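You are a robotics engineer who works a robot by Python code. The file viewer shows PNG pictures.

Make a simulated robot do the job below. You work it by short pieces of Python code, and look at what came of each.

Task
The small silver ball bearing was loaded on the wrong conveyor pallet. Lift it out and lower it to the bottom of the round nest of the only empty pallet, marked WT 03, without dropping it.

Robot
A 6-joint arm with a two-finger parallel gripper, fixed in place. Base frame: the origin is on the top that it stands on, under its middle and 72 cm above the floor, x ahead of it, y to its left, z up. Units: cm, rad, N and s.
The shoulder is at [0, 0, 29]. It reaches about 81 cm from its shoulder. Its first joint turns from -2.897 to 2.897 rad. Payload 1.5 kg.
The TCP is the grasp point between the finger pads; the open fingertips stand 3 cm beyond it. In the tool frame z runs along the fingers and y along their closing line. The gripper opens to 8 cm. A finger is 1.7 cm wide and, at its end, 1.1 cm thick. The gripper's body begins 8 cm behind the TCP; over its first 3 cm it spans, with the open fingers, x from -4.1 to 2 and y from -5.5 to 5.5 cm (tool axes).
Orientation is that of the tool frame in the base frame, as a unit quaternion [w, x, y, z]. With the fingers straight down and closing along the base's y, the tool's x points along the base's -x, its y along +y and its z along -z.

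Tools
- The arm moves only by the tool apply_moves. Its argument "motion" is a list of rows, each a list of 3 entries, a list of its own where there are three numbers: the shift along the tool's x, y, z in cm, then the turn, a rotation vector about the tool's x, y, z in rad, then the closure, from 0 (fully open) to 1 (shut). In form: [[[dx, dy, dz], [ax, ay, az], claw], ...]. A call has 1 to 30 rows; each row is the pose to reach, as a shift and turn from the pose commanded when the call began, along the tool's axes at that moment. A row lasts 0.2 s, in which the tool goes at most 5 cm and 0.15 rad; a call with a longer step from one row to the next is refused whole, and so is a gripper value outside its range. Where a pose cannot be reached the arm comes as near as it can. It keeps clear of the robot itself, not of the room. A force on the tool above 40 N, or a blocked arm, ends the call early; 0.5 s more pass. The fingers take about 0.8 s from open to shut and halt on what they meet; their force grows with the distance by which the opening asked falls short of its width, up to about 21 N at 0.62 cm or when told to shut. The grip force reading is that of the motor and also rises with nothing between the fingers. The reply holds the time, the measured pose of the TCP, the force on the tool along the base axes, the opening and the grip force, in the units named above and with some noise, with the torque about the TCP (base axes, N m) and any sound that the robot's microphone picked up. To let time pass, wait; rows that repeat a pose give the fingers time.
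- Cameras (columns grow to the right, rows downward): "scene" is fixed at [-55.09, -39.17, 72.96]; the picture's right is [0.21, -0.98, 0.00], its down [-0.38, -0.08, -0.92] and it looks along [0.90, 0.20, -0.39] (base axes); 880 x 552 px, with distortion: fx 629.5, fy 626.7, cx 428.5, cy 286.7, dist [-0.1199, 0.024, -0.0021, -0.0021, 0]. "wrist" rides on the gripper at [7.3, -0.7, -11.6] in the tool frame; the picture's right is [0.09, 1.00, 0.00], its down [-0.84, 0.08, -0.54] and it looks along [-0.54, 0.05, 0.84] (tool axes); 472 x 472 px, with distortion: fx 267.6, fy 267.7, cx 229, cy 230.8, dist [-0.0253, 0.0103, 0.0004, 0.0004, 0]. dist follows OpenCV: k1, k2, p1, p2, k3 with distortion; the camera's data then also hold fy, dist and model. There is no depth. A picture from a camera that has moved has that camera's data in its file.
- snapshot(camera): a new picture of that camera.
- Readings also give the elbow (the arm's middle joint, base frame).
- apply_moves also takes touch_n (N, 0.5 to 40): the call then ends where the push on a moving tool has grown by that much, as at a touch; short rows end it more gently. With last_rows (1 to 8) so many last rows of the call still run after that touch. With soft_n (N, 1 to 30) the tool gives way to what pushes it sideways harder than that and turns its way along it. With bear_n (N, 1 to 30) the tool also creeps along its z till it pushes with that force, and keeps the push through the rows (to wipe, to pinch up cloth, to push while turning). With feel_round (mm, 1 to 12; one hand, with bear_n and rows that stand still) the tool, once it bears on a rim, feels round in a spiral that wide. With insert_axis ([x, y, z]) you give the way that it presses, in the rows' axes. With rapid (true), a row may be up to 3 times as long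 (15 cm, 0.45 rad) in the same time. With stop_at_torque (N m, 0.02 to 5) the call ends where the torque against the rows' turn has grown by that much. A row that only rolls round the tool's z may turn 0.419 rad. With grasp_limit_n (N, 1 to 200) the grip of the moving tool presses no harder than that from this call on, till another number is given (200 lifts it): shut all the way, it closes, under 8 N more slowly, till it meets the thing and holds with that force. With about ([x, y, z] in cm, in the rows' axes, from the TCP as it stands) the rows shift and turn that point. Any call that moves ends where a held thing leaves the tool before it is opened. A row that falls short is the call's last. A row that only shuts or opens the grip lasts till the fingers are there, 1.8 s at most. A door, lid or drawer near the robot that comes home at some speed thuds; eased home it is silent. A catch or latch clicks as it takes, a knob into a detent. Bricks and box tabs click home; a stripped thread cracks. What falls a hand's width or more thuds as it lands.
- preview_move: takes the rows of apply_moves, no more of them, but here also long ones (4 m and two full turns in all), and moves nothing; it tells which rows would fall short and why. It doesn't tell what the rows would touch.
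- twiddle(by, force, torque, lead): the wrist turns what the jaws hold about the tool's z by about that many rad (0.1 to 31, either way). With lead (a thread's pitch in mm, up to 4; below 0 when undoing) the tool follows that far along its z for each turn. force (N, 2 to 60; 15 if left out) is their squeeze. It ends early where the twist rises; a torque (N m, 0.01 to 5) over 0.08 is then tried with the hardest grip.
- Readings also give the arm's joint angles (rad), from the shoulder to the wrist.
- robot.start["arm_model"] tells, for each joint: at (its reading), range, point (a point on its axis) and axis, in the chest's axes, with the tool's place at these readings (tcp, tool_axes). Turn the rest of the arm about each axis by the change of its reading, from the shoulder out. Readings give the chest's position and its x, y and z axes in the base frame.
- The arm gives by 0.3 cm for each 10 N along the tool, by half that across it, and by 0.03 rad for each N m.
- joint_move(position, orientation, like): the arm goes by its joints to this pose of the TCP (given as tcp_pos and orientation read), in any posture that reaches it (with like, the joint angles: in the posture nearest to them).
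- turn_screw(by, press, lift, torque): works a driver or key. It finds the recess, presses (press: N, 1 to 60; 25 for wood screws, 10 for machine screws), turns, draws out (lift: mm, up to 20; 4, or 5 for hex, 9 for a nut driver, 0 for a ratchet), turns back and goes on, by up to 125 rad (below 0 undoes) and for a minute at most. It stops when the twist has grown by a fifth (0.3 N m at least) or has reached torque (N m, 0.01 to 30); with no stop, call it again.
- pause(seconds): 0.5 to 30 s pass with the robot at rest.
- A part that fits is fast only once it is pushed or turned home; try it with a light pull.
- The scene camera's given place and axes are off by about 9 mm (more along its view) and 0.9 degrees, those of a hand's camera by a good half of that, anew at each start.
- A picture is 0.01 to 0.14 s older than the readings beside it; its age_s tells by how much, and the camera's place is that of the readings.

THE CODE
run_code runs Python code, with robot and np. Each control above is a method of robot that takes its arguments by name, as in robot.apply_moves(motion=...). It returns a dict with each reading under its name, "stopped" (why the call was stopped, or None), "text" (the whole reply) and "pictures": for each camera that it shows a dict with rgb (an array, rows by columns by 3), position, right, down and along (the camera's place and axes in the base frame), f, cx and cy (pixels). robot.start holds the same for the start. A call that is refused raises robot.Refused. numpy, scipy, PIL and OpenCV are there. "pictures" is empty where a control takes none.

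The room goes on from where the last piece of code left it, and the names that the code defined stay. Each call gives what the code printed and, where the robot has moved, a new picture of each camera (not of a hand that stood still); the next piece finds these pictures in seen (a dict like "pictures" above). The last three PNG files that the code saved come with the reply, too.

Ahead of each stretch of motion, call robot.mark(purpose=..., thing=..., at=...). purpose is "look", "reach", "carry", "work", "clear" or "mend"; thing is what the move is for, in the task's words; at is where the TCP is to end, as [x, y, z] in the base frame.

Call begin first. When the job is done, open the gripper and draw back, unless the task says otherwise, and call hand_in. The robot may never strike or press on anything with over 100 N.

Request:
begin()

```text
The code runs in /workdir/runs/start0.
time_s: 0.0
tcp_pos: [18.86, -21.96, 50.6]
orientation: [0.0, -0.001, 1.0, 0.0]
wrist_force: [-0.1, 0.4, 0.7]
moment: [-0.01, 0.0, 0.05]
gripper_width: 7.98
gripper_force: 0.0
joint angles: [0.859, 0.058, 0.0, 1.087, -1.107, 2.651, -1.963]
elbow: [3.25, -3.72, 58.72]
chest position: [-0.03, -0.09, 29.0]
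chest axes: [[1.0, 0.0, 0.0], [0.0, 1.0, 0.0], [0.0, 0.0, 1.0]]
at 0 s; pictures: scene, wrist
```

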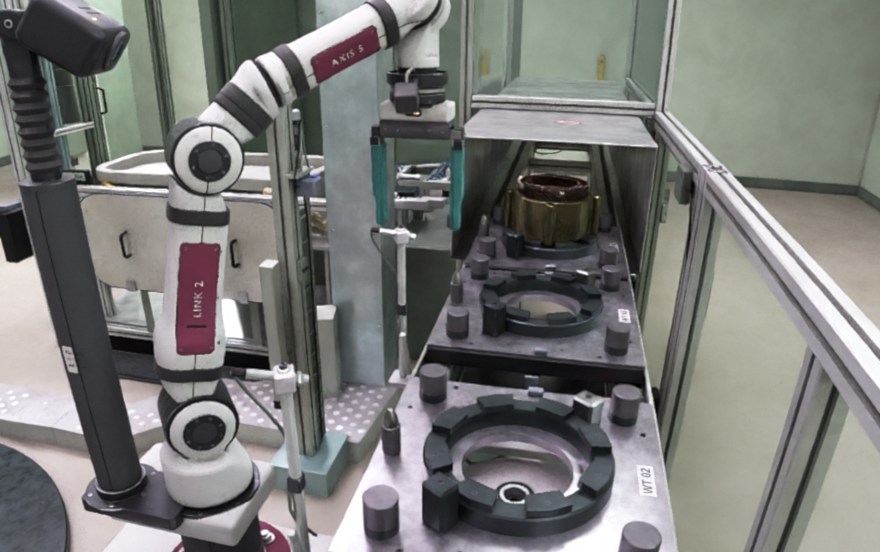

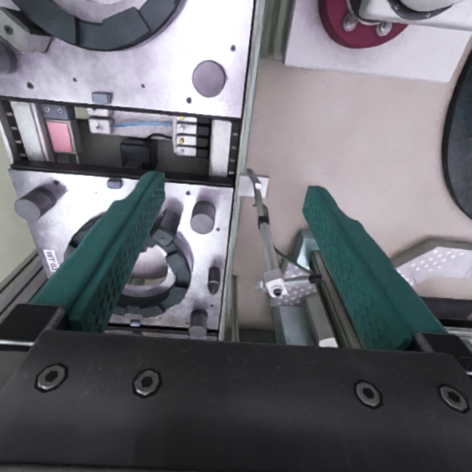

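```python
import cv2, os
from PIL import Image
print({k:v for k,v in robot.start.items() if k not in('pictures',)})
P=robot.start['pictures']
for k,p in P.items():
    print(k,{a:b for a,b in p.items() if a!='rgb'})
def crop(p,x0,y0,x1,y1,s,name):
    im=Image.fromarray(np.asarray(p['rgb'],dtype=np.uint8)[y0:y1,x0:x1]).resize(((x1-x0)*s,(y1-y0)*s),Image.BICUBIC); im.save(name)
crop(P['scene'],400,360,680,552,4,'a.png')
crop(P['scene'],420,140,680,380,4,'b.png')
crop(P['wrist'],0,0,300,360,3,'c.png')
```

```text
{'stopped': None, 'text': 'time_s: 0.0\ntcp_pos: [18.86, -21.96, 50.6]\norientation: [0.0, -0.001, 1.0, 0.0]\nwrist_force: [-0.1, 0.4, 0.7]\nmoment: [-0.01, 0.0, 0.05]\ngripper_width: 7.98\ngripper_force: 0.0\njoint angles: [0.859, 0.058, 0.0, 1.087, -1.107, 2.651, -1.963]\nelbow: [3.25, -3.72, 58.72]\nchest position: [-0.03, -0.09, 29.0]\nchest axes: [[1.0, 0.0, 0.0], [0.0, 1.0, 0.0], [0.0, 0.0, 1.0]]', 'time_s': 0.0, 'tcp_pos': [18.86, -21.96, 50.6], 'orientation': [0.0, -0.001, 1.0, 0.0], 'wrist_force': [-0.1, 0.4, 0.7], 'moment': [-0.01, 0.0, 0.05], 'gripper_width': 7.98, 'gripper_force': 0.0, 'joint angles': [0.859, 0.058, 0.0, 1.087, -1.107, 2.651, -1.963], 'elbow': [3.25, -3.72, 58.72], 'chest position': [-0.03, -0.09, 29.0], 'chest axes': [[1.0, 0.0, 0.0], [0.0, 1.0, 0.0], [0.0, 0.0, 1.0]], 'arm_model': {'at': [0.858, 0.05829, 0.0, 1.08664, -1.10619, 2.65168, -1.96437], 'range': [[-2.86234, 2.86234], [-1.46608, 2.05949], [0.0, 0.0], [0.03491, 2.56563], [-2.86234, 2.86234], [-2.86234, 2.86234], [-3.00197, 3.00197]], 'point': [[0.0, 0.0, -10.0], [0.0, 0.0, 0.0], [0.34, -0.4, 8.99], [3.1, -3.59, 29.78], [7.63, -8.82, 36.21], [18.96, -21.94, 44.08], [18.98, -21.94, 37.08]], 'axis': [[0.0, 0.0, -1.0], [0.7565, 0.654, 0.0], [0.0, 0.0, 0.0], [0.7565, 0.654, 0.0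], [0.5955, -0.6889, 0.4132], [0.8006, -0.3328, -0.4982], [0.0021, -0.0008, -1.0]], 'slides': [False, False, False, False, False, False, False], 'tcp': [19.01, -21.96, 21.58], 'tool_axes': [[-1.0, 0.0005, -0.0021], [0.0005, 1.0, -0.0008], [0.0021, -0.0008, -1.0]]}}
scene {'position': array([-55.09, -39.17,  72.96]), 'right': array([ 0.2142, -0.9768,  0.    ]), 'down': array([-0.3846, -0.0843, -0.9192]), 'along': array([ 0.8979,  0.1969, -0.3937]), 'f': 629.5, 'cx': 428.5, 'cy': 286.7, 'fy': 626.7, 'dist': array([-0.1199,  0.024 , -0.0021, -0.0021,  0.    ]), 'model': 'radial', 'age_s': 0.073}
wrist {'position': array([ 11.72, -22.53,  62.13]), 'right': array([-0.0916,  0.9958, -0.0026]), 'down': array([0.8348, 0.0783, 0.5449]), 'along': array([ 0.5428,  0.0476, -0.8385]), 'f': 267.6, 'cx': 229.0, 'cy': 230.8, 'fy': 267.7, 'dist': array([-0.0253,  0.0103,  0.0004,  0.0004,  0.    ]), 'model': 'radial', 'age_s': 0.062}
at 0 s; pictures: a.png, b.png, c.png
```

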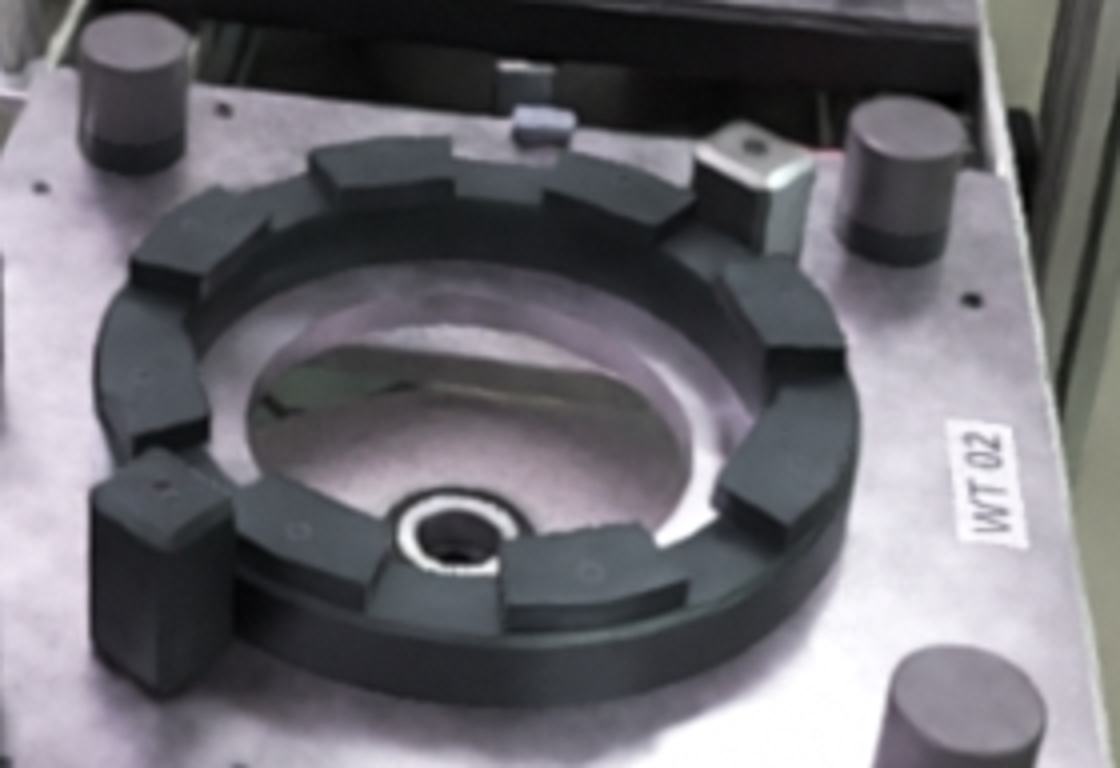

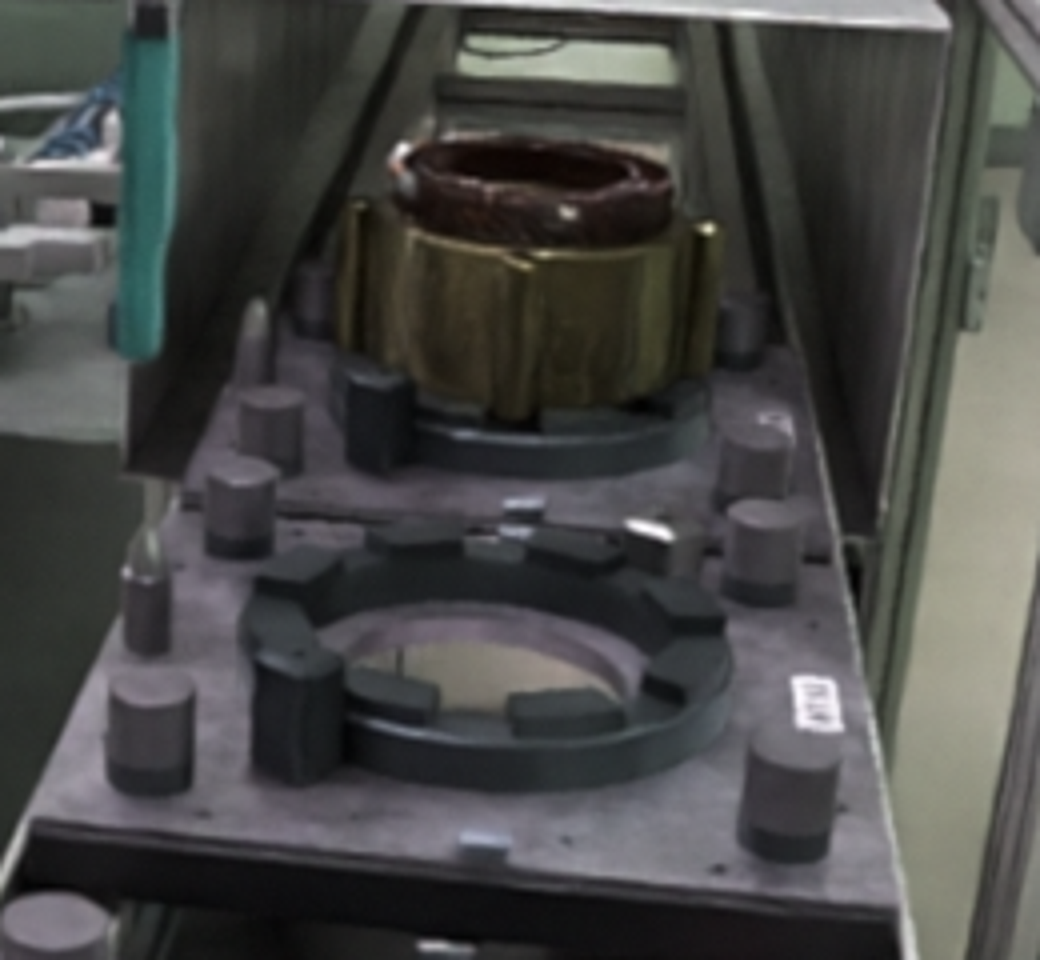

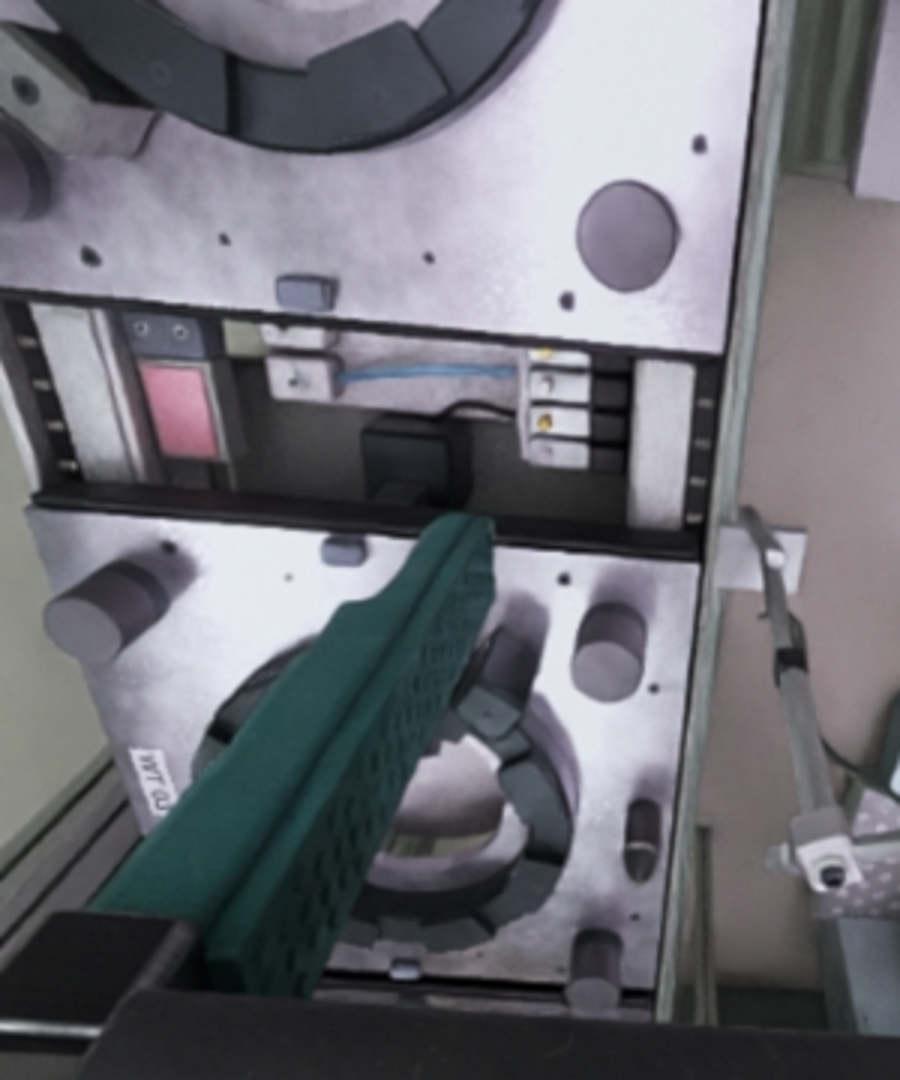

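```python
from scipy.spatial.transform import Rotation as Rot
def K(p): return np.array([[p['f'],0,p['cx']],[0,p.get('fy',p['f']),p['cy']],[0,0,1.]])
def RM(p): return np.array([p['right'],p['down'],p['along']],float).T
def ray(p,u,v):
    n=cv2.undistortPoints(np.array([[[u,v]]],float),K(p),np.array(p['dist'],float))[0,0]
    d=RM(p)@np.array([n[0],n[1],1]); return np.array(p['position'],float),d/np.linalg.norm(d)
def proj(p,X):
    X=np.atleast_2d(np.array(X,float)); c=(X-np.array(p['position']))@RM(p)
    return cv2.projectPoints(c,np.zeros(3),np.zeros(3),K(p),np.array(p['dist'],float))[0][:,0]
def tri(rs):
    A=sum(np.eye(3)-np.outer(d,d) for o,d in rs); b=sum((np.eye(3)-np.outer(d,d))@o for o,d in rs)
    X=np.linalg.solve(A,b); return X,[np.linalg.norm(np.cross(X-o,d)) for o,d in rs]
def onz(p,u,v,z):
    o,d=ray(p,u,v); return o+d*(z-o[2])/d[2]
S0,W0=P['scene'],P['wrist']
for n,s,w in [('02 FL post',(433.5,370.5),(209,78.5)),('03 NL post',(457.5,312.5),(202.5,223)),('03 NR post',(618,327),(27.5,209)),('03 FL post',(480,258),(198,331)),
 ('02 hole',(456,387),(189,100)),('02 hole2',(410,407),(233,47.5)),('02 tab',(536,389),(100,96.5)),('03 tab',(541,350),(114,184)),('02 block',(589,396.5),(8.5,29.5)),('03 block',(495,303),(163,238)),('03 label',(624.5,315.5),(51,262))]:
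    X,e=tri([ray(S0,*s),ray(W0,*w)]); print(n,X.round(2),np.round(e,2))
```

```text
02 FL post [ 13.67 -24.62  31.01] [0.13 0.13]
03 NL post [ 30.85 -24.66  31.3 ] [0.22 0.22]
03 NR post [ 31.43 -48.71  30.71] [0.48 0.48]
03 FL post [ 53.55 -24.75  31.81] [0.41 0.41]
02 hole [ 16.38 -27.14  27.14] [0.16 0.16]
02 hole2 [ 10.68 -22.31  27.  ] [0.01 0.01]
02 tab [ 16.9  -37.65  27.73] [0.35 0.35]
03 tab [ 28.07 -37.66  27.55] [0.42 0.42]
02 block [ 11.35 -44.16  30.84] [0.41 0.41]
03 block [ 33.26 -30.    32.25] [0.35 0.35]
03 label [ 44.21 -51.03  26.83] [0.43 0.43]
at 0 s; pictures: none, as the robot has not moved
```

```python
for z in (25,26,27,28):
    print(z,'bearing',onz(S0,514.3,493,z).round(2),'L',onz(S0,496.5,493,z).round(2),'R',onz(S0,533,493,z).round(2))
for n,u,v,z in [('recess L',462,466,27),('recess R',573,476,27),('recess far',515,432,27),('ring L',424.5,455,29.5),('ring R',614.5,468,29.5),('ring near',525,521,29.5),('ring near bot',525,536,27),('ring far in bot',510,425,27),('03 recess far',543,293.5,27),('03 rec R',581,312,27),('03 ring L',480,298,29.5),('03 ring R',603,308,29.5),('03 ring near bot',545,337.5,27)]:
    print(n,onz(S0,u,v,z).round(2))
imgs=[robot.snapshot(camera='scene') for i in range(6)]
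print(imgs[0].keys())
avg=np.mean([np.asarray(i['pictures']['scene']['rgb'],float) for i in imgs],0)
Sa=dict(S0); Sa['rgb']=avg.clip(0,255).astype(np.uint8)
crop(Sa,450,420,590,530,8,'a.png')
crop(Sa,0,0,880,552,2,'b.png')
```

```text
25 bearing [ -0.51 -36.92  25.  ] L [ -0.9  -34.99  25.  ] R [ -0.11 -38.96  25.  ]
26 bearing [ -1.65 -36.97  26.  ] L [ -2.03 -35.08  26.  ] R [ -1.26 -38.96  26.  ]
27 bearing [ -2.79 -37.02  27.  ] L [ -3.16 -35.17  27.  ] R [ -2.4  -38.97  27.  ]
28 bearing [ -3.93 -37.06  28.  ] L [ -4.29 -35.25  28.  ] R [ -3.55 -38.97  28.  ]
recess L [  0.49 -30.83  27.  ]
recess R [  1.2  -43.12  27.  ]
recess far [  8.1  -36.05  27.  ]
ring L [ -1.56 -27.    29.5 ]
ring R [  0.27 -47.26  29.5 ]
ring near [ -9.36 -38.52  29.5 ]
ring near bot [ -8.79 -38.66  27.  ]
ring far in bot [  9.42 -35.31  27.  ]
03 recess far [ 51.09 -37.19  27.  ]
03 rec R [ 44.51 -44.    27.  ]
03 ring L [ 41.14 -26.95  29.5 ]
03 ring R [ 41.41 -47.33  29.5 ]
03 ring near bot [ 33.78 -38.38  27.  ]
dict_keys(['stopped', 'text', 'taken', 'pictures'])
at 0 s; pictures: a.png, b.png
```

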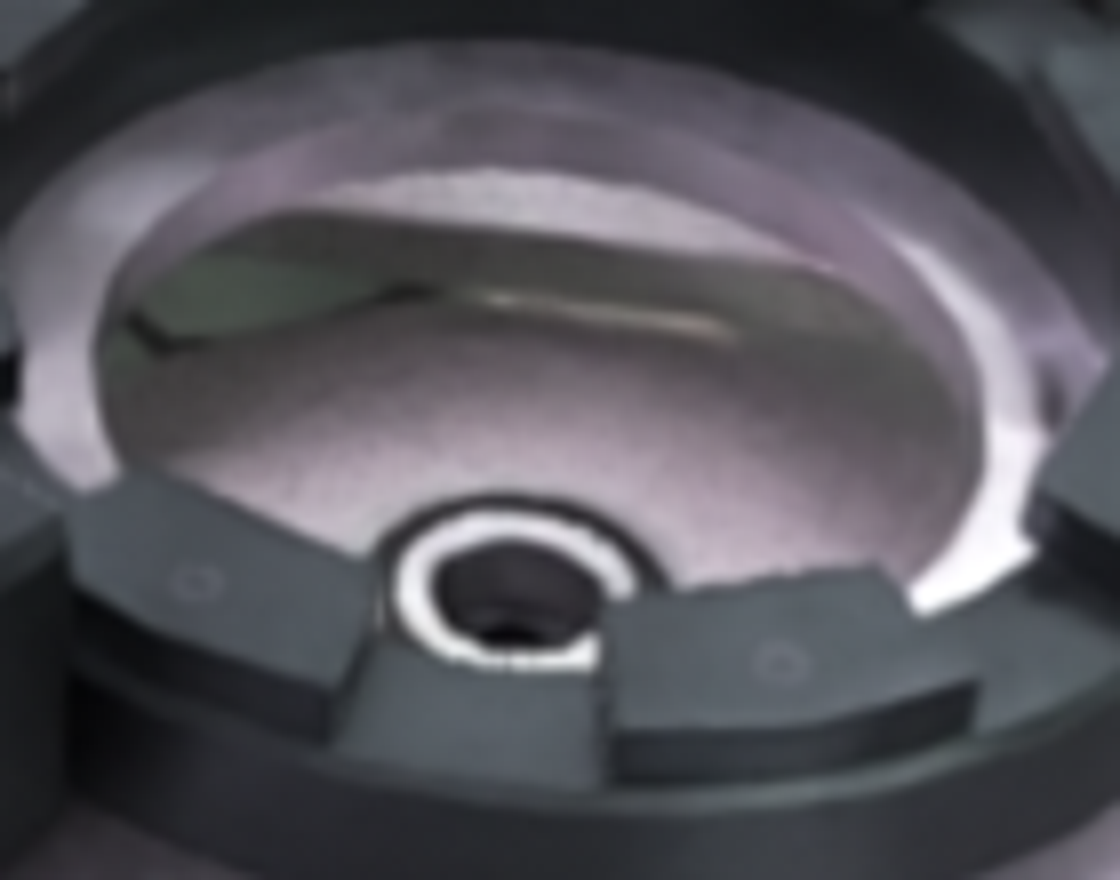

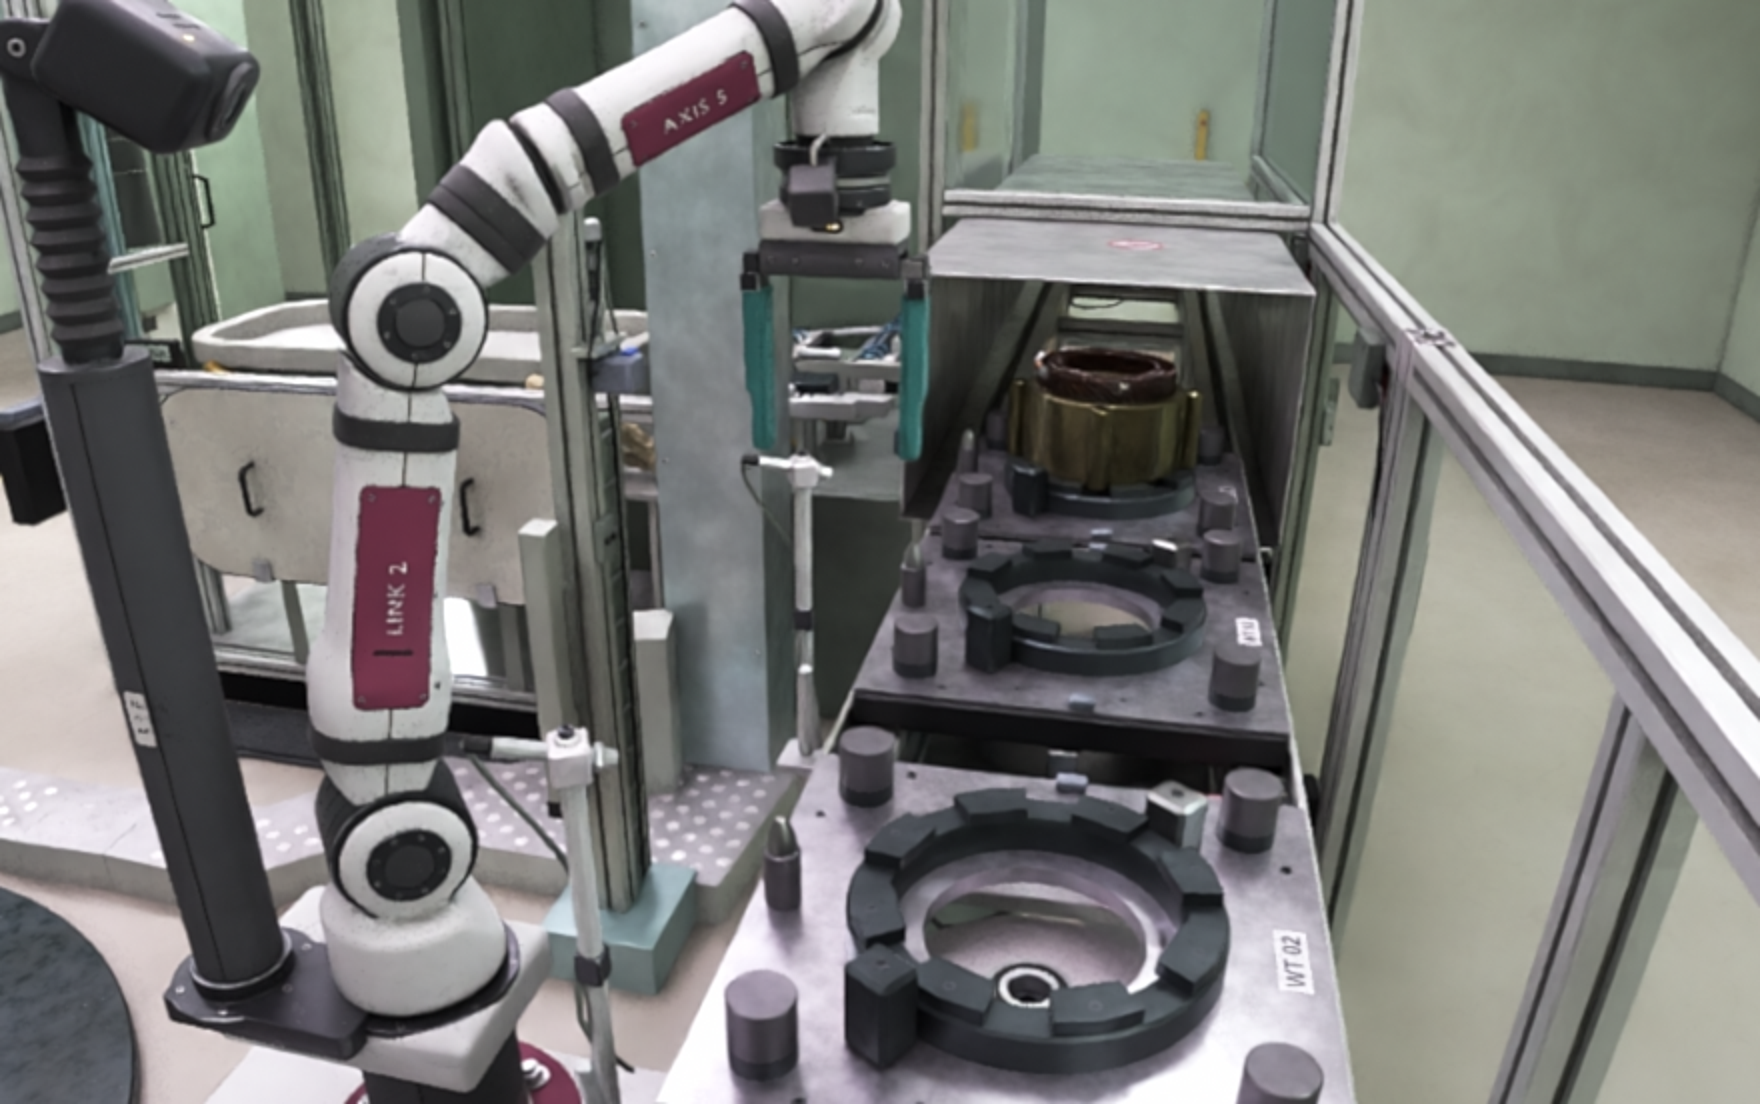

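```python
def q2R(q): return Rot.from_quat([q[1],q[2],q[3],q[0]])
Rd=Rot.from_matrix(np.array([[-1,0,0],[0,1,0],[0,0,-1.]]).T)
cmd={'p':np.array(robot.start['tcp_pos'],float),'R':q2R(robot.start['orientation'])}
def rows_to(pts,claws,Rs=None):
    R0=cmd['R']; out=[]
    for i,p in enumerate(pts):
        R=R0 if Rs is None else Rs[i]
        out.append([[float(x) for x in R0.inv().apply(np.array(p)-cmd['p'])],[float(x) for x in (R0.inv()*R).as_rotvec()],float(claws[i] if hasattr(claws,'__len__') else claws)])
    return out
def ease(n):
    t=np.arange(1,n+1)/n; return (1-np.cos(np.pi*t))/2
for pts in ([[2,-37,40],[2,-37,24],[2,-37,40],[42.5,-37,40],[42.5,-37,24]],):
    print(robot.preview_move(motion=rows_to(pts,0,[Rd]*len(pts)))['text'])
```

```text
would fall short: row 4, 5 (row 4: joint 5 at its end (1 is at the shoulder); short by 12.3 cm and 0.0 rad; no clear posture reaches the last pose from here; it does with the tool turned by [-0.192, -0.192, 0.0] rad about the base axes)
at 0 s; pictures: scene, wrist
```

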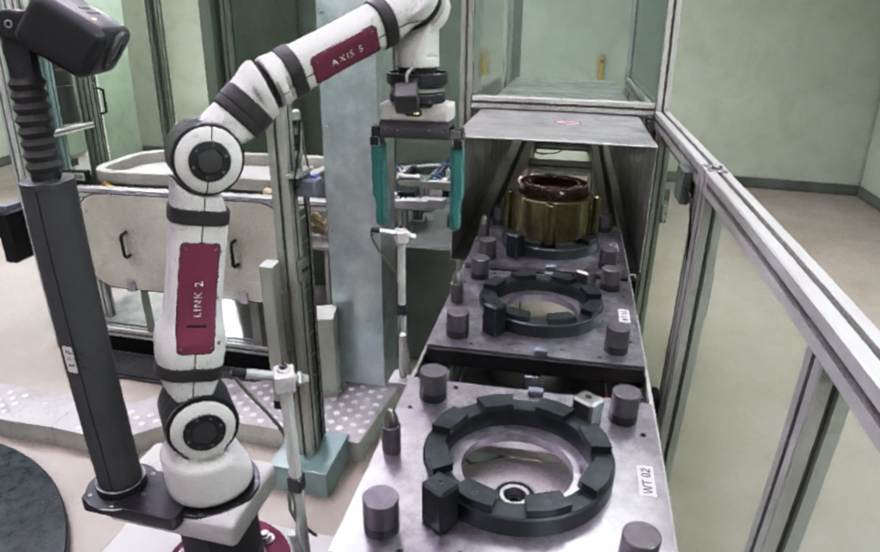

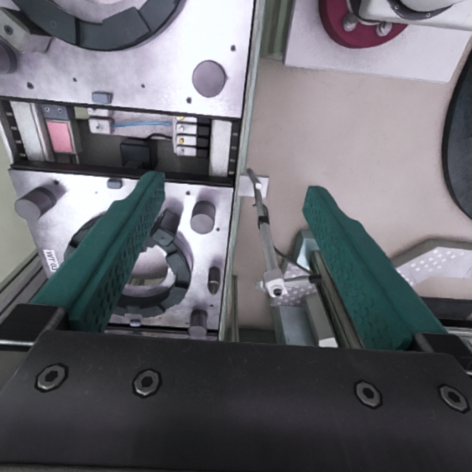

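```python
from scipy.optimize import least_squares
AM=robot.start['arm_model']; CH=np.array([0,0,29.])
def fk(q,allp=False):
    R=Rot.identity(); t=np.zeros(3); pts=[]
    for i in range(7):
        a=np.array(AM['axis'][i]); p=np.array(AM['point'][i])
        pts.append(R.apply(p)+t+CH)
        if np.linalg.norm(a)<.5: continue
        Ri=Rot.from_rotvec(a/np.linalg.norm(a)*(q[i]-AM['at'][i]))
        t=R.apply(p-Ri.apply(p))+t; R=R*Ri
    pos=R.apply(AM['tcp'])+t+CH; Rt=R*Rot.from_matrix(np.array(AM['tool_axes']).T)
    return (pos,Rt,pts) if allp else (pos,Rt)
idx=[0,1,3,4,5,6]; lo=np.array([AM['range'][i][0] for i in idx]); hi=np.array([AM['range'][i][1] for i in idx])
def ik(p,R,q0):
    def full(x):
        q=np.zeros(7); q[idx]=x; return q
    def f(x):
        a,b=fk(full(x)); return np.r_[a-p,30*(b*R.inv()).as_rotvec()]
    s=least_squares(f,np.clip(np.array(q0)[idx],lo+1e-4,hi-1e-4),bounds=(lo,hi)); return full(s.x),np.linalg.norm(s.fun)
def ori(yaw,tilt): # yaw of the camera's heading; tilt: fingers lean along the heading
    return Rot.from_rotvec([0,0,yaw])*Rot.from_rotvec([0,-tilt,0])*Rd
q0=robot.start['joint angles']
for tilt in (0,.1,.15,.2,.25,.3,.35,.4):
    print('tilt',tilt)
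    for z in (24,30,36,39):
        q,e=ik(np.array([42.5,-37,z]),ori(-.716,tilt),q0); print('  ',z,q.round(2),round(e,2))
```

```text
tilt 0
   24 [ 0.72  1.17  0.    0.21 -0.77  2.19 -0.77] 0.57
   30 [ 0.72  1.07  0.    0.21 -0.84  2.3  -0.84] 2.25
   36 [ 0.72  0.98  0.    0.21 -0.91  2.4  -0.91] 4.39
   39 [ 0.72  0.93  0.    0.21 -0.94  2.44 -0.94] 5.61
tilt 0.1
   24 [ 0.72  0.94  0.    0.66 -0.53  1.73 -0.53] 0.0
   30 [ 0.72  1.06  0.    0.21 -0.78  2.2  -0.78] 0.52
   36 [ 0.72  0.97  0.    0.21 -0.83  2.29 -0.84] 2.68
   39 [ 0.72  0.92  0.    0.21 -0.86  2.33 -0.86] 3.91
tilt 0.15
   24 [ 0.72  0.87  0.    0.8  -0.46  1.57 -0.47] 0.0
   30 [ 0.72  0.94  0.    0.45 -0.64  1.95 -0.64] 0.0
   36 [ 0.72  0.96  0.    0.21 -0.8   2.24 -0.8 ] 1.81
   39 [ 0.72  0.92  0.    0.21 -0.83  2.28 -0.83] 3.05
tilt 0.2
   24 [ 0.72  0.81  0.    0.92 -0.41  1.43 -0.41] 0.0
   30 [ 0.72  0.83  0.    0.67 -0.53  1.74 -0.53] 0.0
   36 [ 0.72  0.96  0.    0.21 -0.77  2.19 -0.77] 0.94
   39 [ 0.72  0.91  0.    0.21 -0.79  2.23 -0.79] 2.18
tilt 0.25
   24 [ 0.72  0.76  0.    1.03 -0.37  1.31 -0.37] 0.0
   30 [ 0.72  0.76  0.    0.81 -0.47  1.58 -0.47] 0.0
   36 [ 0.72  0.96  0.    0.21 -0.74  2.15 -0.74] 0.06
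   39 [ 0.72  0.91  0.    0.21 -0.76  2.18 -0.77] 1.31
tilt 0.3
   24 [ 0.72  0.71  0.    1.12 -0.33  1.19 -0.33] 0.0
   30 [ 0.72  0.7   0.    0.93 -0.41  1.44 -0.41] 0.0
   36 [ 0.72  0.77  0.    0.58 -0.56  1.8  -0.56] 0.0
   39 [ 0.72  0.91  0.    0.21 -0.74  2.13 -0.74] 0.43
tilt 0.35
   24 [ 0.72  0.67  0.    1.2  -0.29  1.07 -0.29] 0.0
   30 [ 0.72  0.65  0.    1.03 -0.37  1.31 -0.37] 0.0
   36 [ 0.72  0.69  0.    0.75 -0.49  1.62 -0.49] 0.0
   39 [ 0.72  0.77  0.    0.48 -0.59  1.87 -0.6 ] 0.0
tilt 0.4
   24 [ 0.72  0.64  0.    1.28 -0.26  0.96 -0.26] 0.0
   30 [ 0.72  0.6   0.    1.12 -0.33  1.2  -0.33] 0.0
   36 [ 0.72  0.62  0.    0.88 -0.43  1.48 -0.43] 0.0
   39 [ 0.72  0.67  0.    0.68 -0.5   1.66 -0.5 ] 0.0
at 0 s; pictures: none, as the robot has not moved
```

```python
print(proj(S0,[W0['position'],[18.86,-21.96,50.6],[18.86,-26.5,47.6],[18.86,-17.4,47.6]]).round(1))
for yaw in (0,-.2):
  for p,t in [([.5,-37,38],.1),([2,-37,24],.1),([20,-37,39],.2),([32,-37,38],.2),([38,-37,36],.2),([40,-37,33],.2),([41,-37,30],.15),([42,-37,27],.12),([42.3,-37,24],.1),([42.3,-37,22],.1)]:
    q,e=ik(np.array(p),ori(yaw,t),q0); print(yaw,p,t,q.round(2),round(e,2))
crop(Sa,350,20,490,240,5,'a.png')
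```

```text
[[410.4 128.6]
 [420.7 212.3]
 [456.1 237.5]
 [386.2 232.6]]
0 [0.5, -37, 38] 0.1 [ 1.62  0.2   0.    1.38 -0.51  1.9  -2.23] 0.0
0 [2, -37, 24] 0.1 [ 1.58  0.27  0.    1.8  -0.24  1.27 -1.98] 0.0
0 [20, -37, 39] 0.2 [ 1.17  0.32  0.    1.19 -0.42  1.88 -1.77] 0.0
0 [32, -37, 38] 0.2 [ 0.93  0.58  0.    0.82 -0.49  1.98 -1.56] 0.0
0 [38, -37, 36] 0.2 [ 0.83  0.81  0.    0.48 -0.58  2.12 -1.53] 0.0
0 [40, -37, 33] 0.2 [ 0.81  0.84  0.    0.53 -0.51  1.99 -1.44] 0.0
0 [41, -37, 30] 0.15 [ 0.78  0.91  0.    0.5  -0.55  1.98 -1.42] 0.0
0 [42, -37, 27] 0.12 [ 0.76  0.97  0.    0.5  -0.54  1.93 -1.38] 0.0
0 [42.3, -37, 24] 0.1 [ 0.75  0.98  0.    0.59 -0.5   1.81 -1.32] 0.0
0 [42.3, -37, 22] 0.1 [ 0.75  0.97  0.    0.68 -0.45  1.7  -1.27] 0.0
-0.2 [0.5, -37, 38] 0.1 [ 1.62  0.19  0.    1.4  -0.49  1.86 -2.01] 0.0
-0.2 [2, -37, 24] 0.1 [ 1.58  0.26  0.    1.81 -0.23  1.24 -1.77] 0.0
-0.2 [20, -37, 39] 0.2 [ 1.16  0.29  0.    1.24 -0.4   1.81 -1.53] 0.0
-0.2 [32, -37, 38] 0.2 [ 0.92  0.55  0.    0.88 -0.48  1.9  -1.32] 0.0
-0.2 [38, -37, 36] 0.2 [ 0.82  0.76  0.    0.59 -0.55  2.   -1.27] 0.0
-0.2 [40, -37, 33] 0.2 [ 0.79  0.79  0.    0.63 -0.49  1.89 -1.19] 0.0
-0.2 [41, -37, 30] 0.15 [ 0.77  0.87  0.    0.58 -0.53  1.9  -1.17] 0.0
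-0.2 [42, -37, 27] 0.12 [ 0.75  0.94  0.    0.56 -0.53  1.87 -1.14] 0.0
-0.2 [42.3, -37, 24] 0.1 [ 0.74  0.95  0.    0.63 -0.5   1.77 -1.09] 0.0
-0.2 [42.3, -37, 22] 0.1 [ 0.74  0.95  0.    0.72 -0.45  1.66 -1.05] 0.0
at 0 s; pictures: a.png
```

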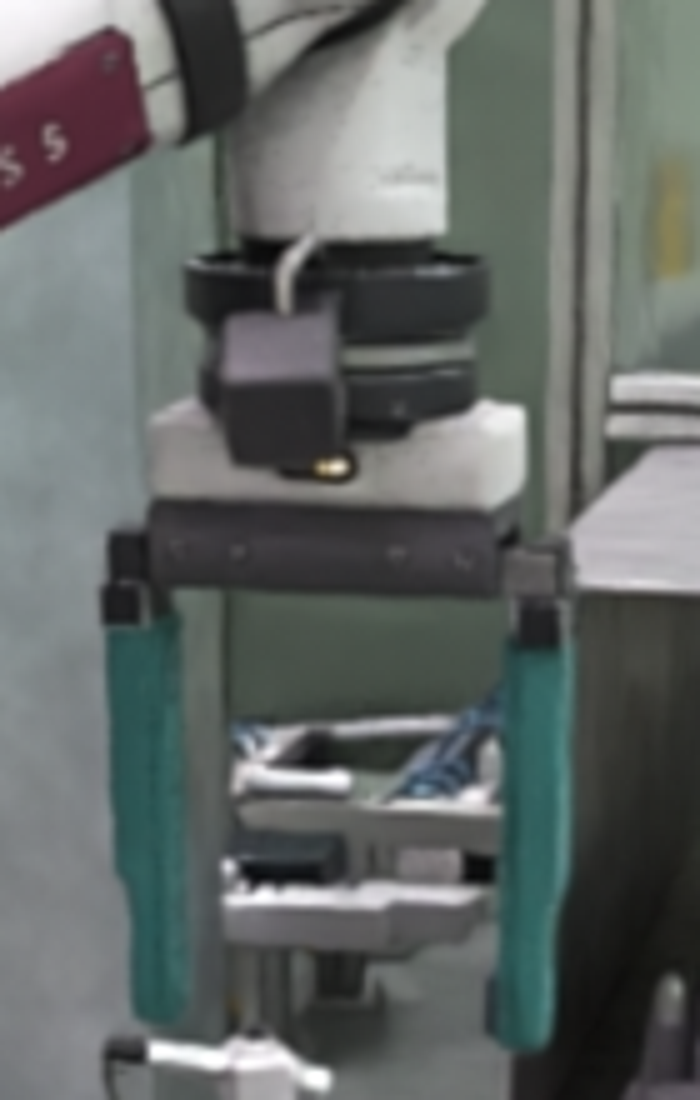

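```python
from scipy.spatial.transform import Slerp
state={'claw':0.0}
def go(p,R=None,claw=None,n=8,**kw):
    p=np.array(p,float); R=cmd['R'] if R is None else R; claw=state['claw'] if claw is None else claw
    s=ease(n); sl=Slerp([0,1],Rot.concatenate([cmd['R'],R]))
    pts=[cmd['p']+(p-cmd['p'])*a for a in s]; Rs=[sl(min(a,1)) for a in s]
    r=robot.apply_moves(motion=rows_to(pts,claw,Rs),**kw); state['claw']=claw
    if r['stopped']: cmd['p']=np.array(r['tcp_pos']); cmd['R']=q2R(r['orientation'])
    else: cmd['p']=p; cmd['R']=R
    print(r['text']); return r
robot.mark(purpose='reach',thing='small silver ball bearing',at=[0.6,-37,38])
r1=go([0.6,-37,38],ori(0,.1),claw=0.15,n=11)
W1=r1['pictures']['wrist']; S1=r1['pictures']['scene']
```

```text
time_s: 2.7
tcp_pos: [0.85, -36.96, 37.88]
orientation: [0.05, -0.001, 0.999, -0.002]
wrist_force: [-1.0, -0.2, 1.1]
moment: [-0.01, -0.01, 0.03]
gripper_width: 6.82
gripper_force: 0.1
joint angles: [1.611, 0.197, 0.0, 1.391, -0.503, 1.887, -2.217]
elbow: [-0.57, -9.1, 57.85]
joints allow a turn about the tool's z of: [5.236, -0.698]
chest position: [-0.03, -0.09, 29.0]
chest axes: [[1.0, 0.0, 0.0], [0.0, 1.0, 0.0], [0.0, 0.0, 1.0]]
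Traceback (most recent call last):
  File "code7", line 14, in <module>
    W1=r1['pictures']['wrist']; S1=r1['pictures']['scene']
       ~~~~~~~~~~~~~~^^^^^^^^^
KeyError: 'wrist'
at 3 s; pictures: scene, wrist
```

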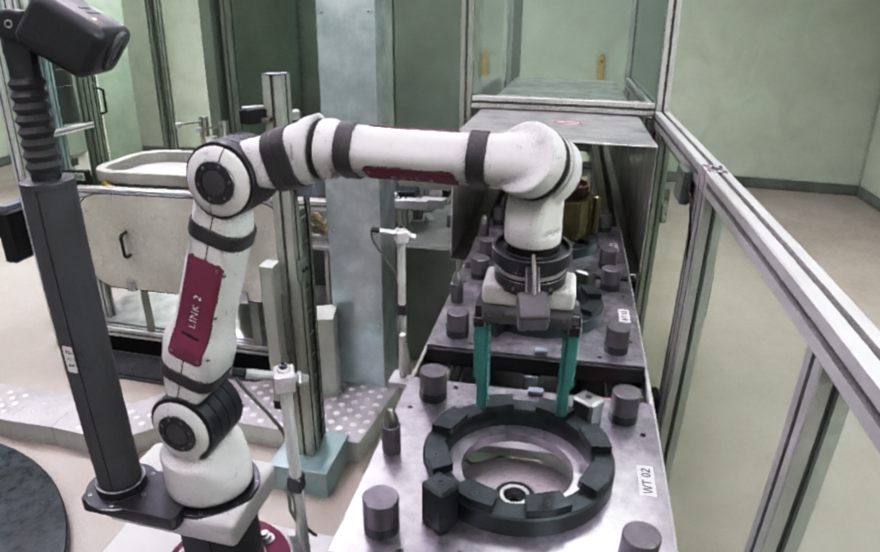

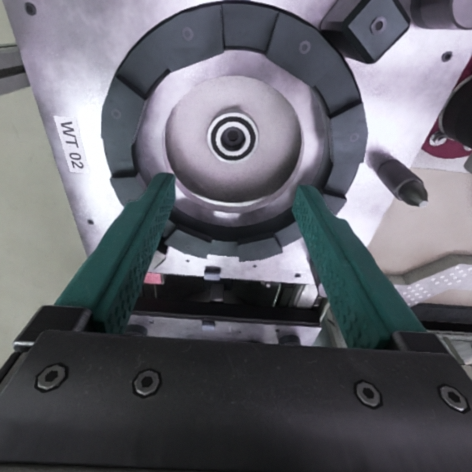

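```python
def snap(cam,n=5):
    ps=[robot.snapshot(camera=cam)['pictures'][cam] for i in range(n)]
    p=dict(ps[-1]); p['rgb']=np.mean([np.asarray(a['rgb'],float) for a in ps],0).astype(np.uint8)
    for k in('position','right','down','along'): p[k]=np.mean([a[k] for a in ps],0)
    return p
W1=snap('wrist'); S1=snap('scene')
print({a:b for a,b in W1.items() if a!='rgb'})
crop(W1,153,60,313,230,6,'a.png')
crop(W1,0,0,472,360,3,'b.png')
crop(S1,400,290,680,552,4,'c.png')
X,e=tri([ray(S0,514.3,493.3),ray(W1,232.5,136)]);print(X,e)
```

```text
{'position': array([ -7.67, -37.57,  48.79]), 'right': array([-0.0909,  0.9958, -0.0134]), 'down': array([0.7778, 0.0793, 0.6234]), 'along': array([ 0.6219,  0.0462, -0.7817]), 'f': 267.6, 'cx': 229.0, 'cy': 230.8, 'fy': 267.7, 'dist': array([-0.0253,  0.0103,  0.0004,  0.0004,  0.    ]), 'model': 'radial', 'age_s': 0.092}
[  0.95068664 -36.82976061  23.66902146] [np.float64(0.0367973730489556), np.float64(0.03679737304895796)]
at 3 s; pictures: a.png, b.png, c.png
```

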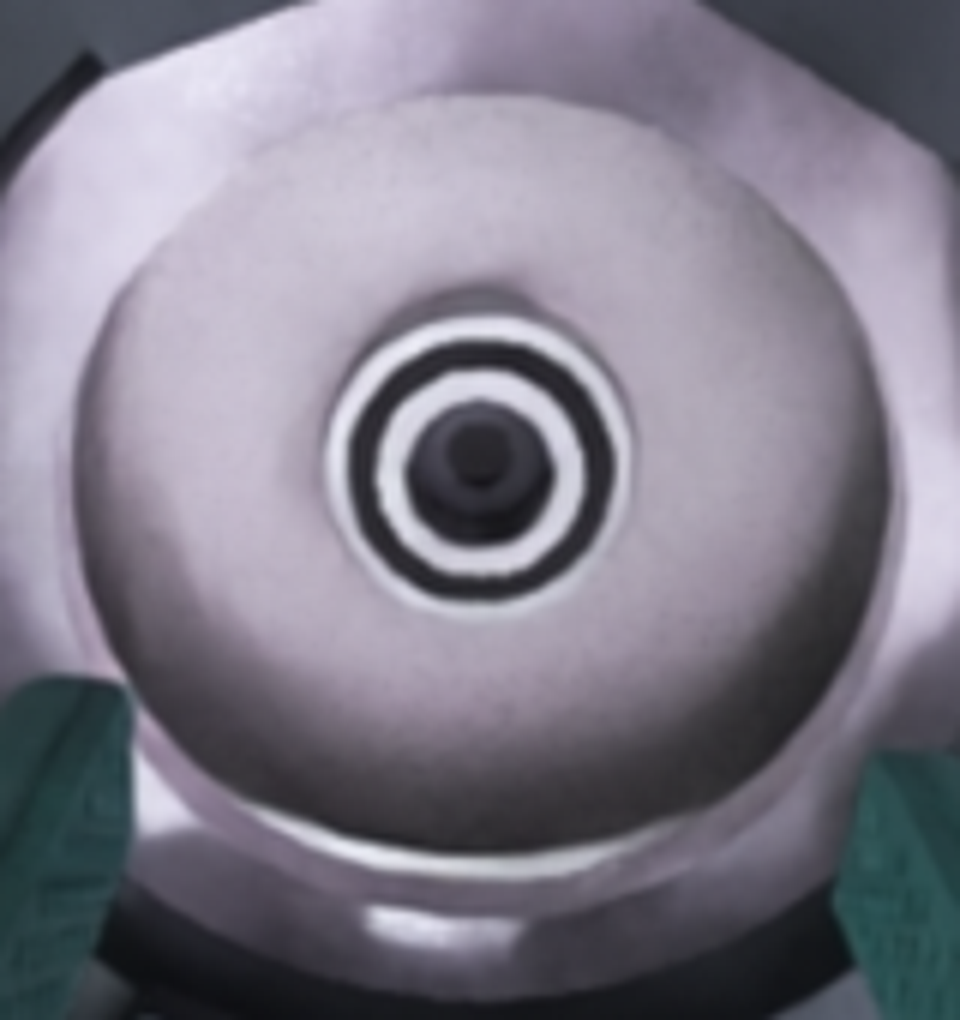

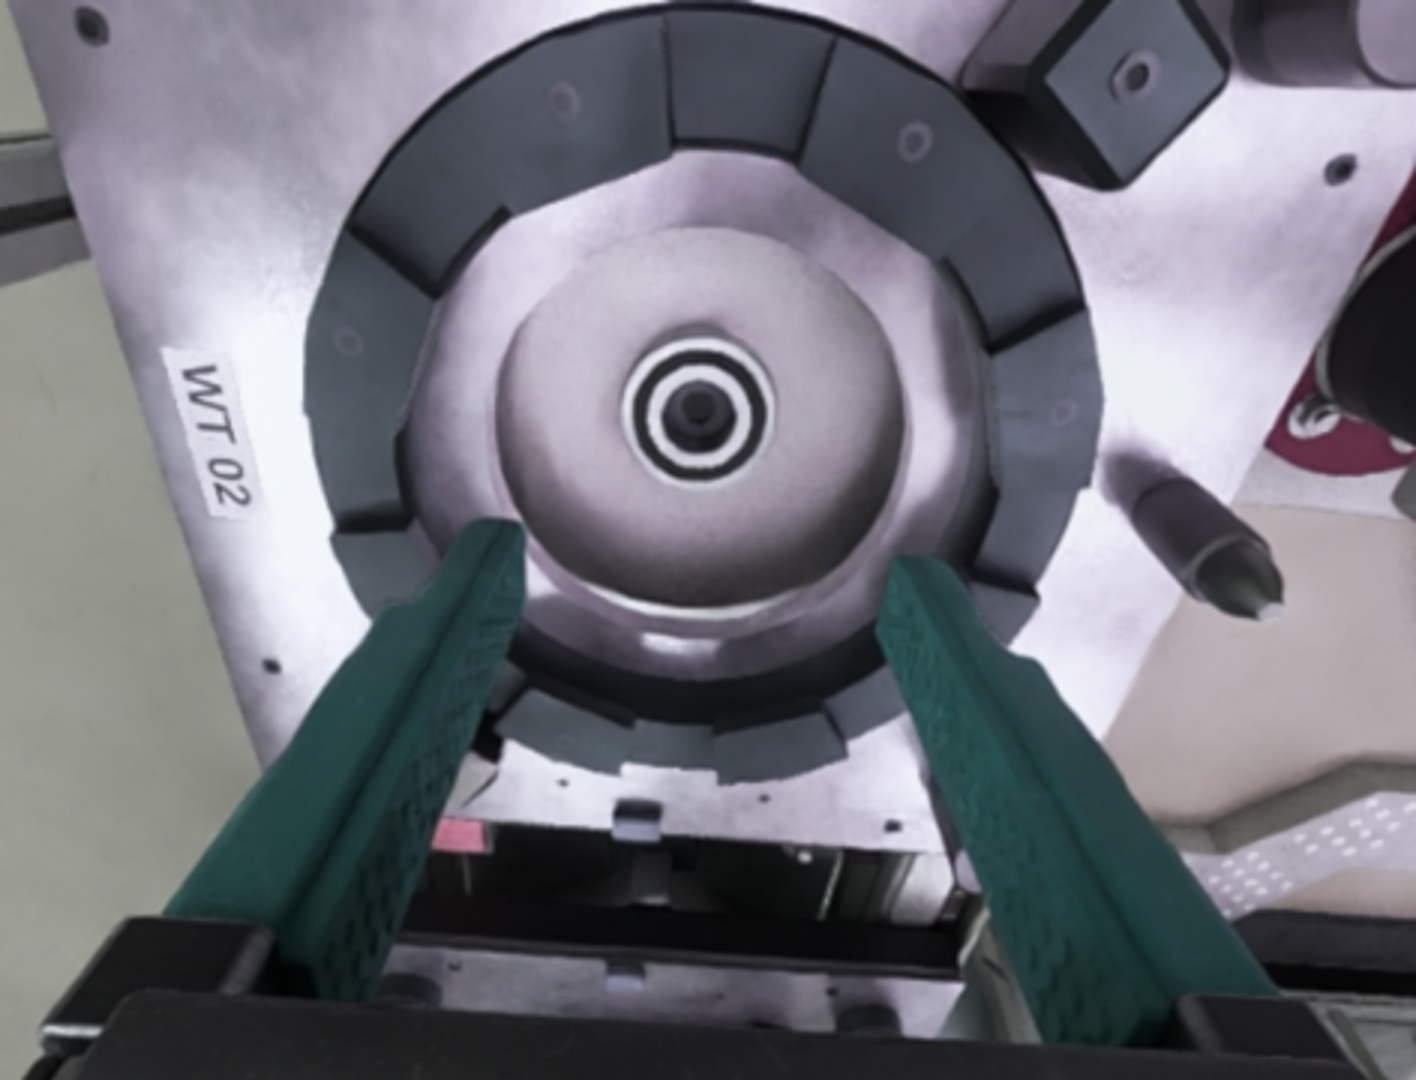

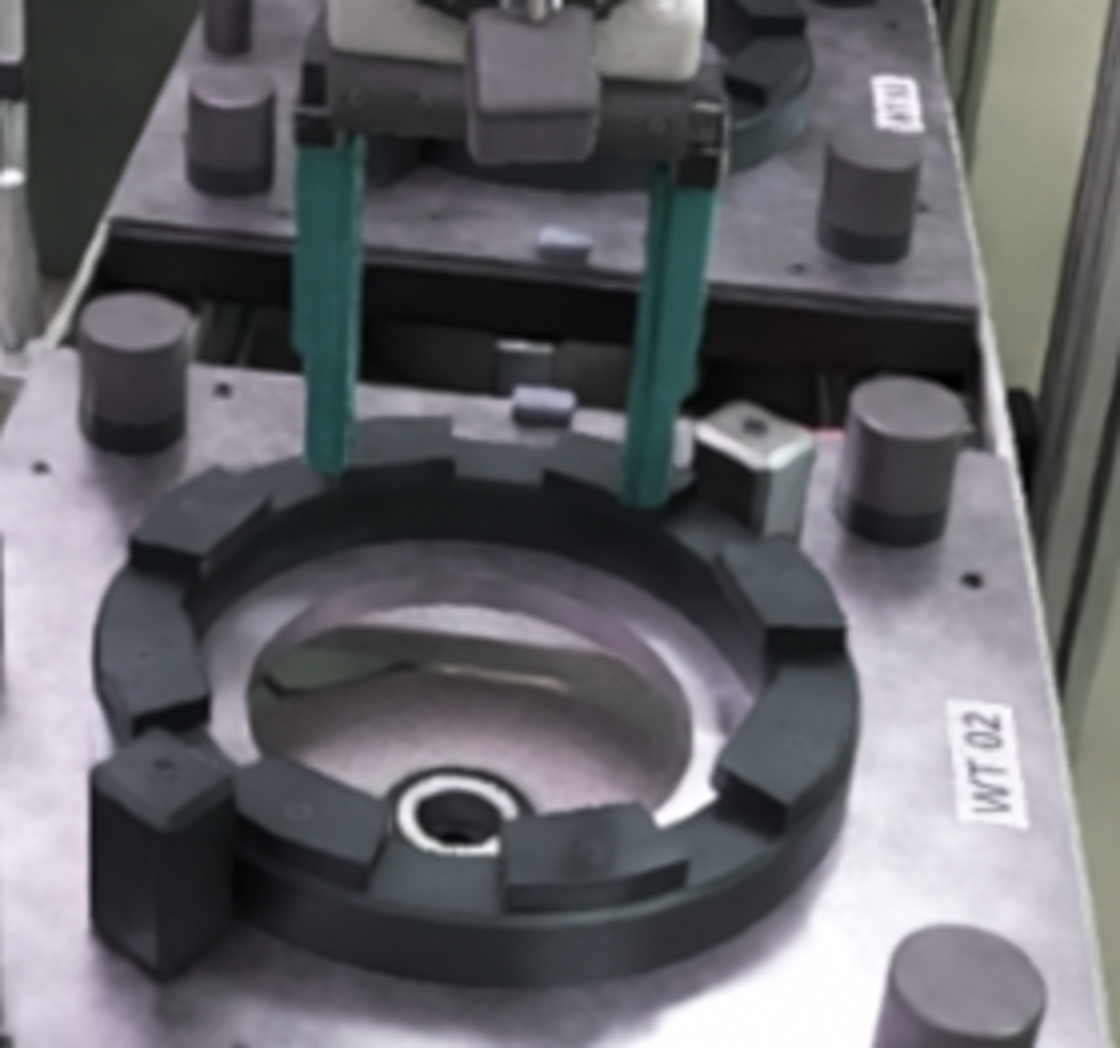

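```python
def draw(p,pts,box,s,name):
    x0,y0,x1,y1=box
    im=np.array(Image.fromarray(np.asarray(p['rgb'],dtype=np.uint8)[y0:y1,x0:x1]).resize(((x1-x0)*s,(y1-y0)*s),Image.BICUBIC))
    for u,v in pts: cv2.circle(im,(int((u+.5-x0)*s),int((v+.5-y0)*s)),2,(255,0,0),-1)
    Image.fromarray(im).save(name)
def fing(w): return np.array([[x,sg*(w/2+d),z] for sg in(-1,1) for x in(-.85,.85) for d in (0,1.1) for z in (3,2,1,0,-1,-2,-3,-4,-5)])
T1=(np.array(r1['tcp_pos']),q2R(r1['orientation'])); T0=(np.array(robot.start['tcp_pos']),q2R(robot.start['orientation']))
for T,W in((T0,W0),(T1,W1)):
    print(T[1].inv().apply(W['position']-T[0]),T[1].inv().apply(RM(W).T).round(3))
F=T1[1].apply(fing(6.82))+T1[0]
g=dict(W1); g['rgb']=(255*(W1['rgb']/255.)**.6).astype(np.uint8)
draw(g,proj(W1,F),(60,150,420,350),4,'a.png')
draw(S1,proj(S1,F),(450,290,600,440),6,'b.png')
```

```text
[  7.14112572  -0.55571887 -11.53      ] [[ 0.09   0.996  0.003]
 [-0.835  0.077 -0.545]
 [-0.543  0.047  0.838]]
[  7.38943045  -0.63934745 -11.70376659] [[ 0.09   0.996  0.   ]
 [-0.836  0.075 -0.543]
 [-0.541  0.048  0.84 ]]
at 3 s; pictures: a.png, b.png
```

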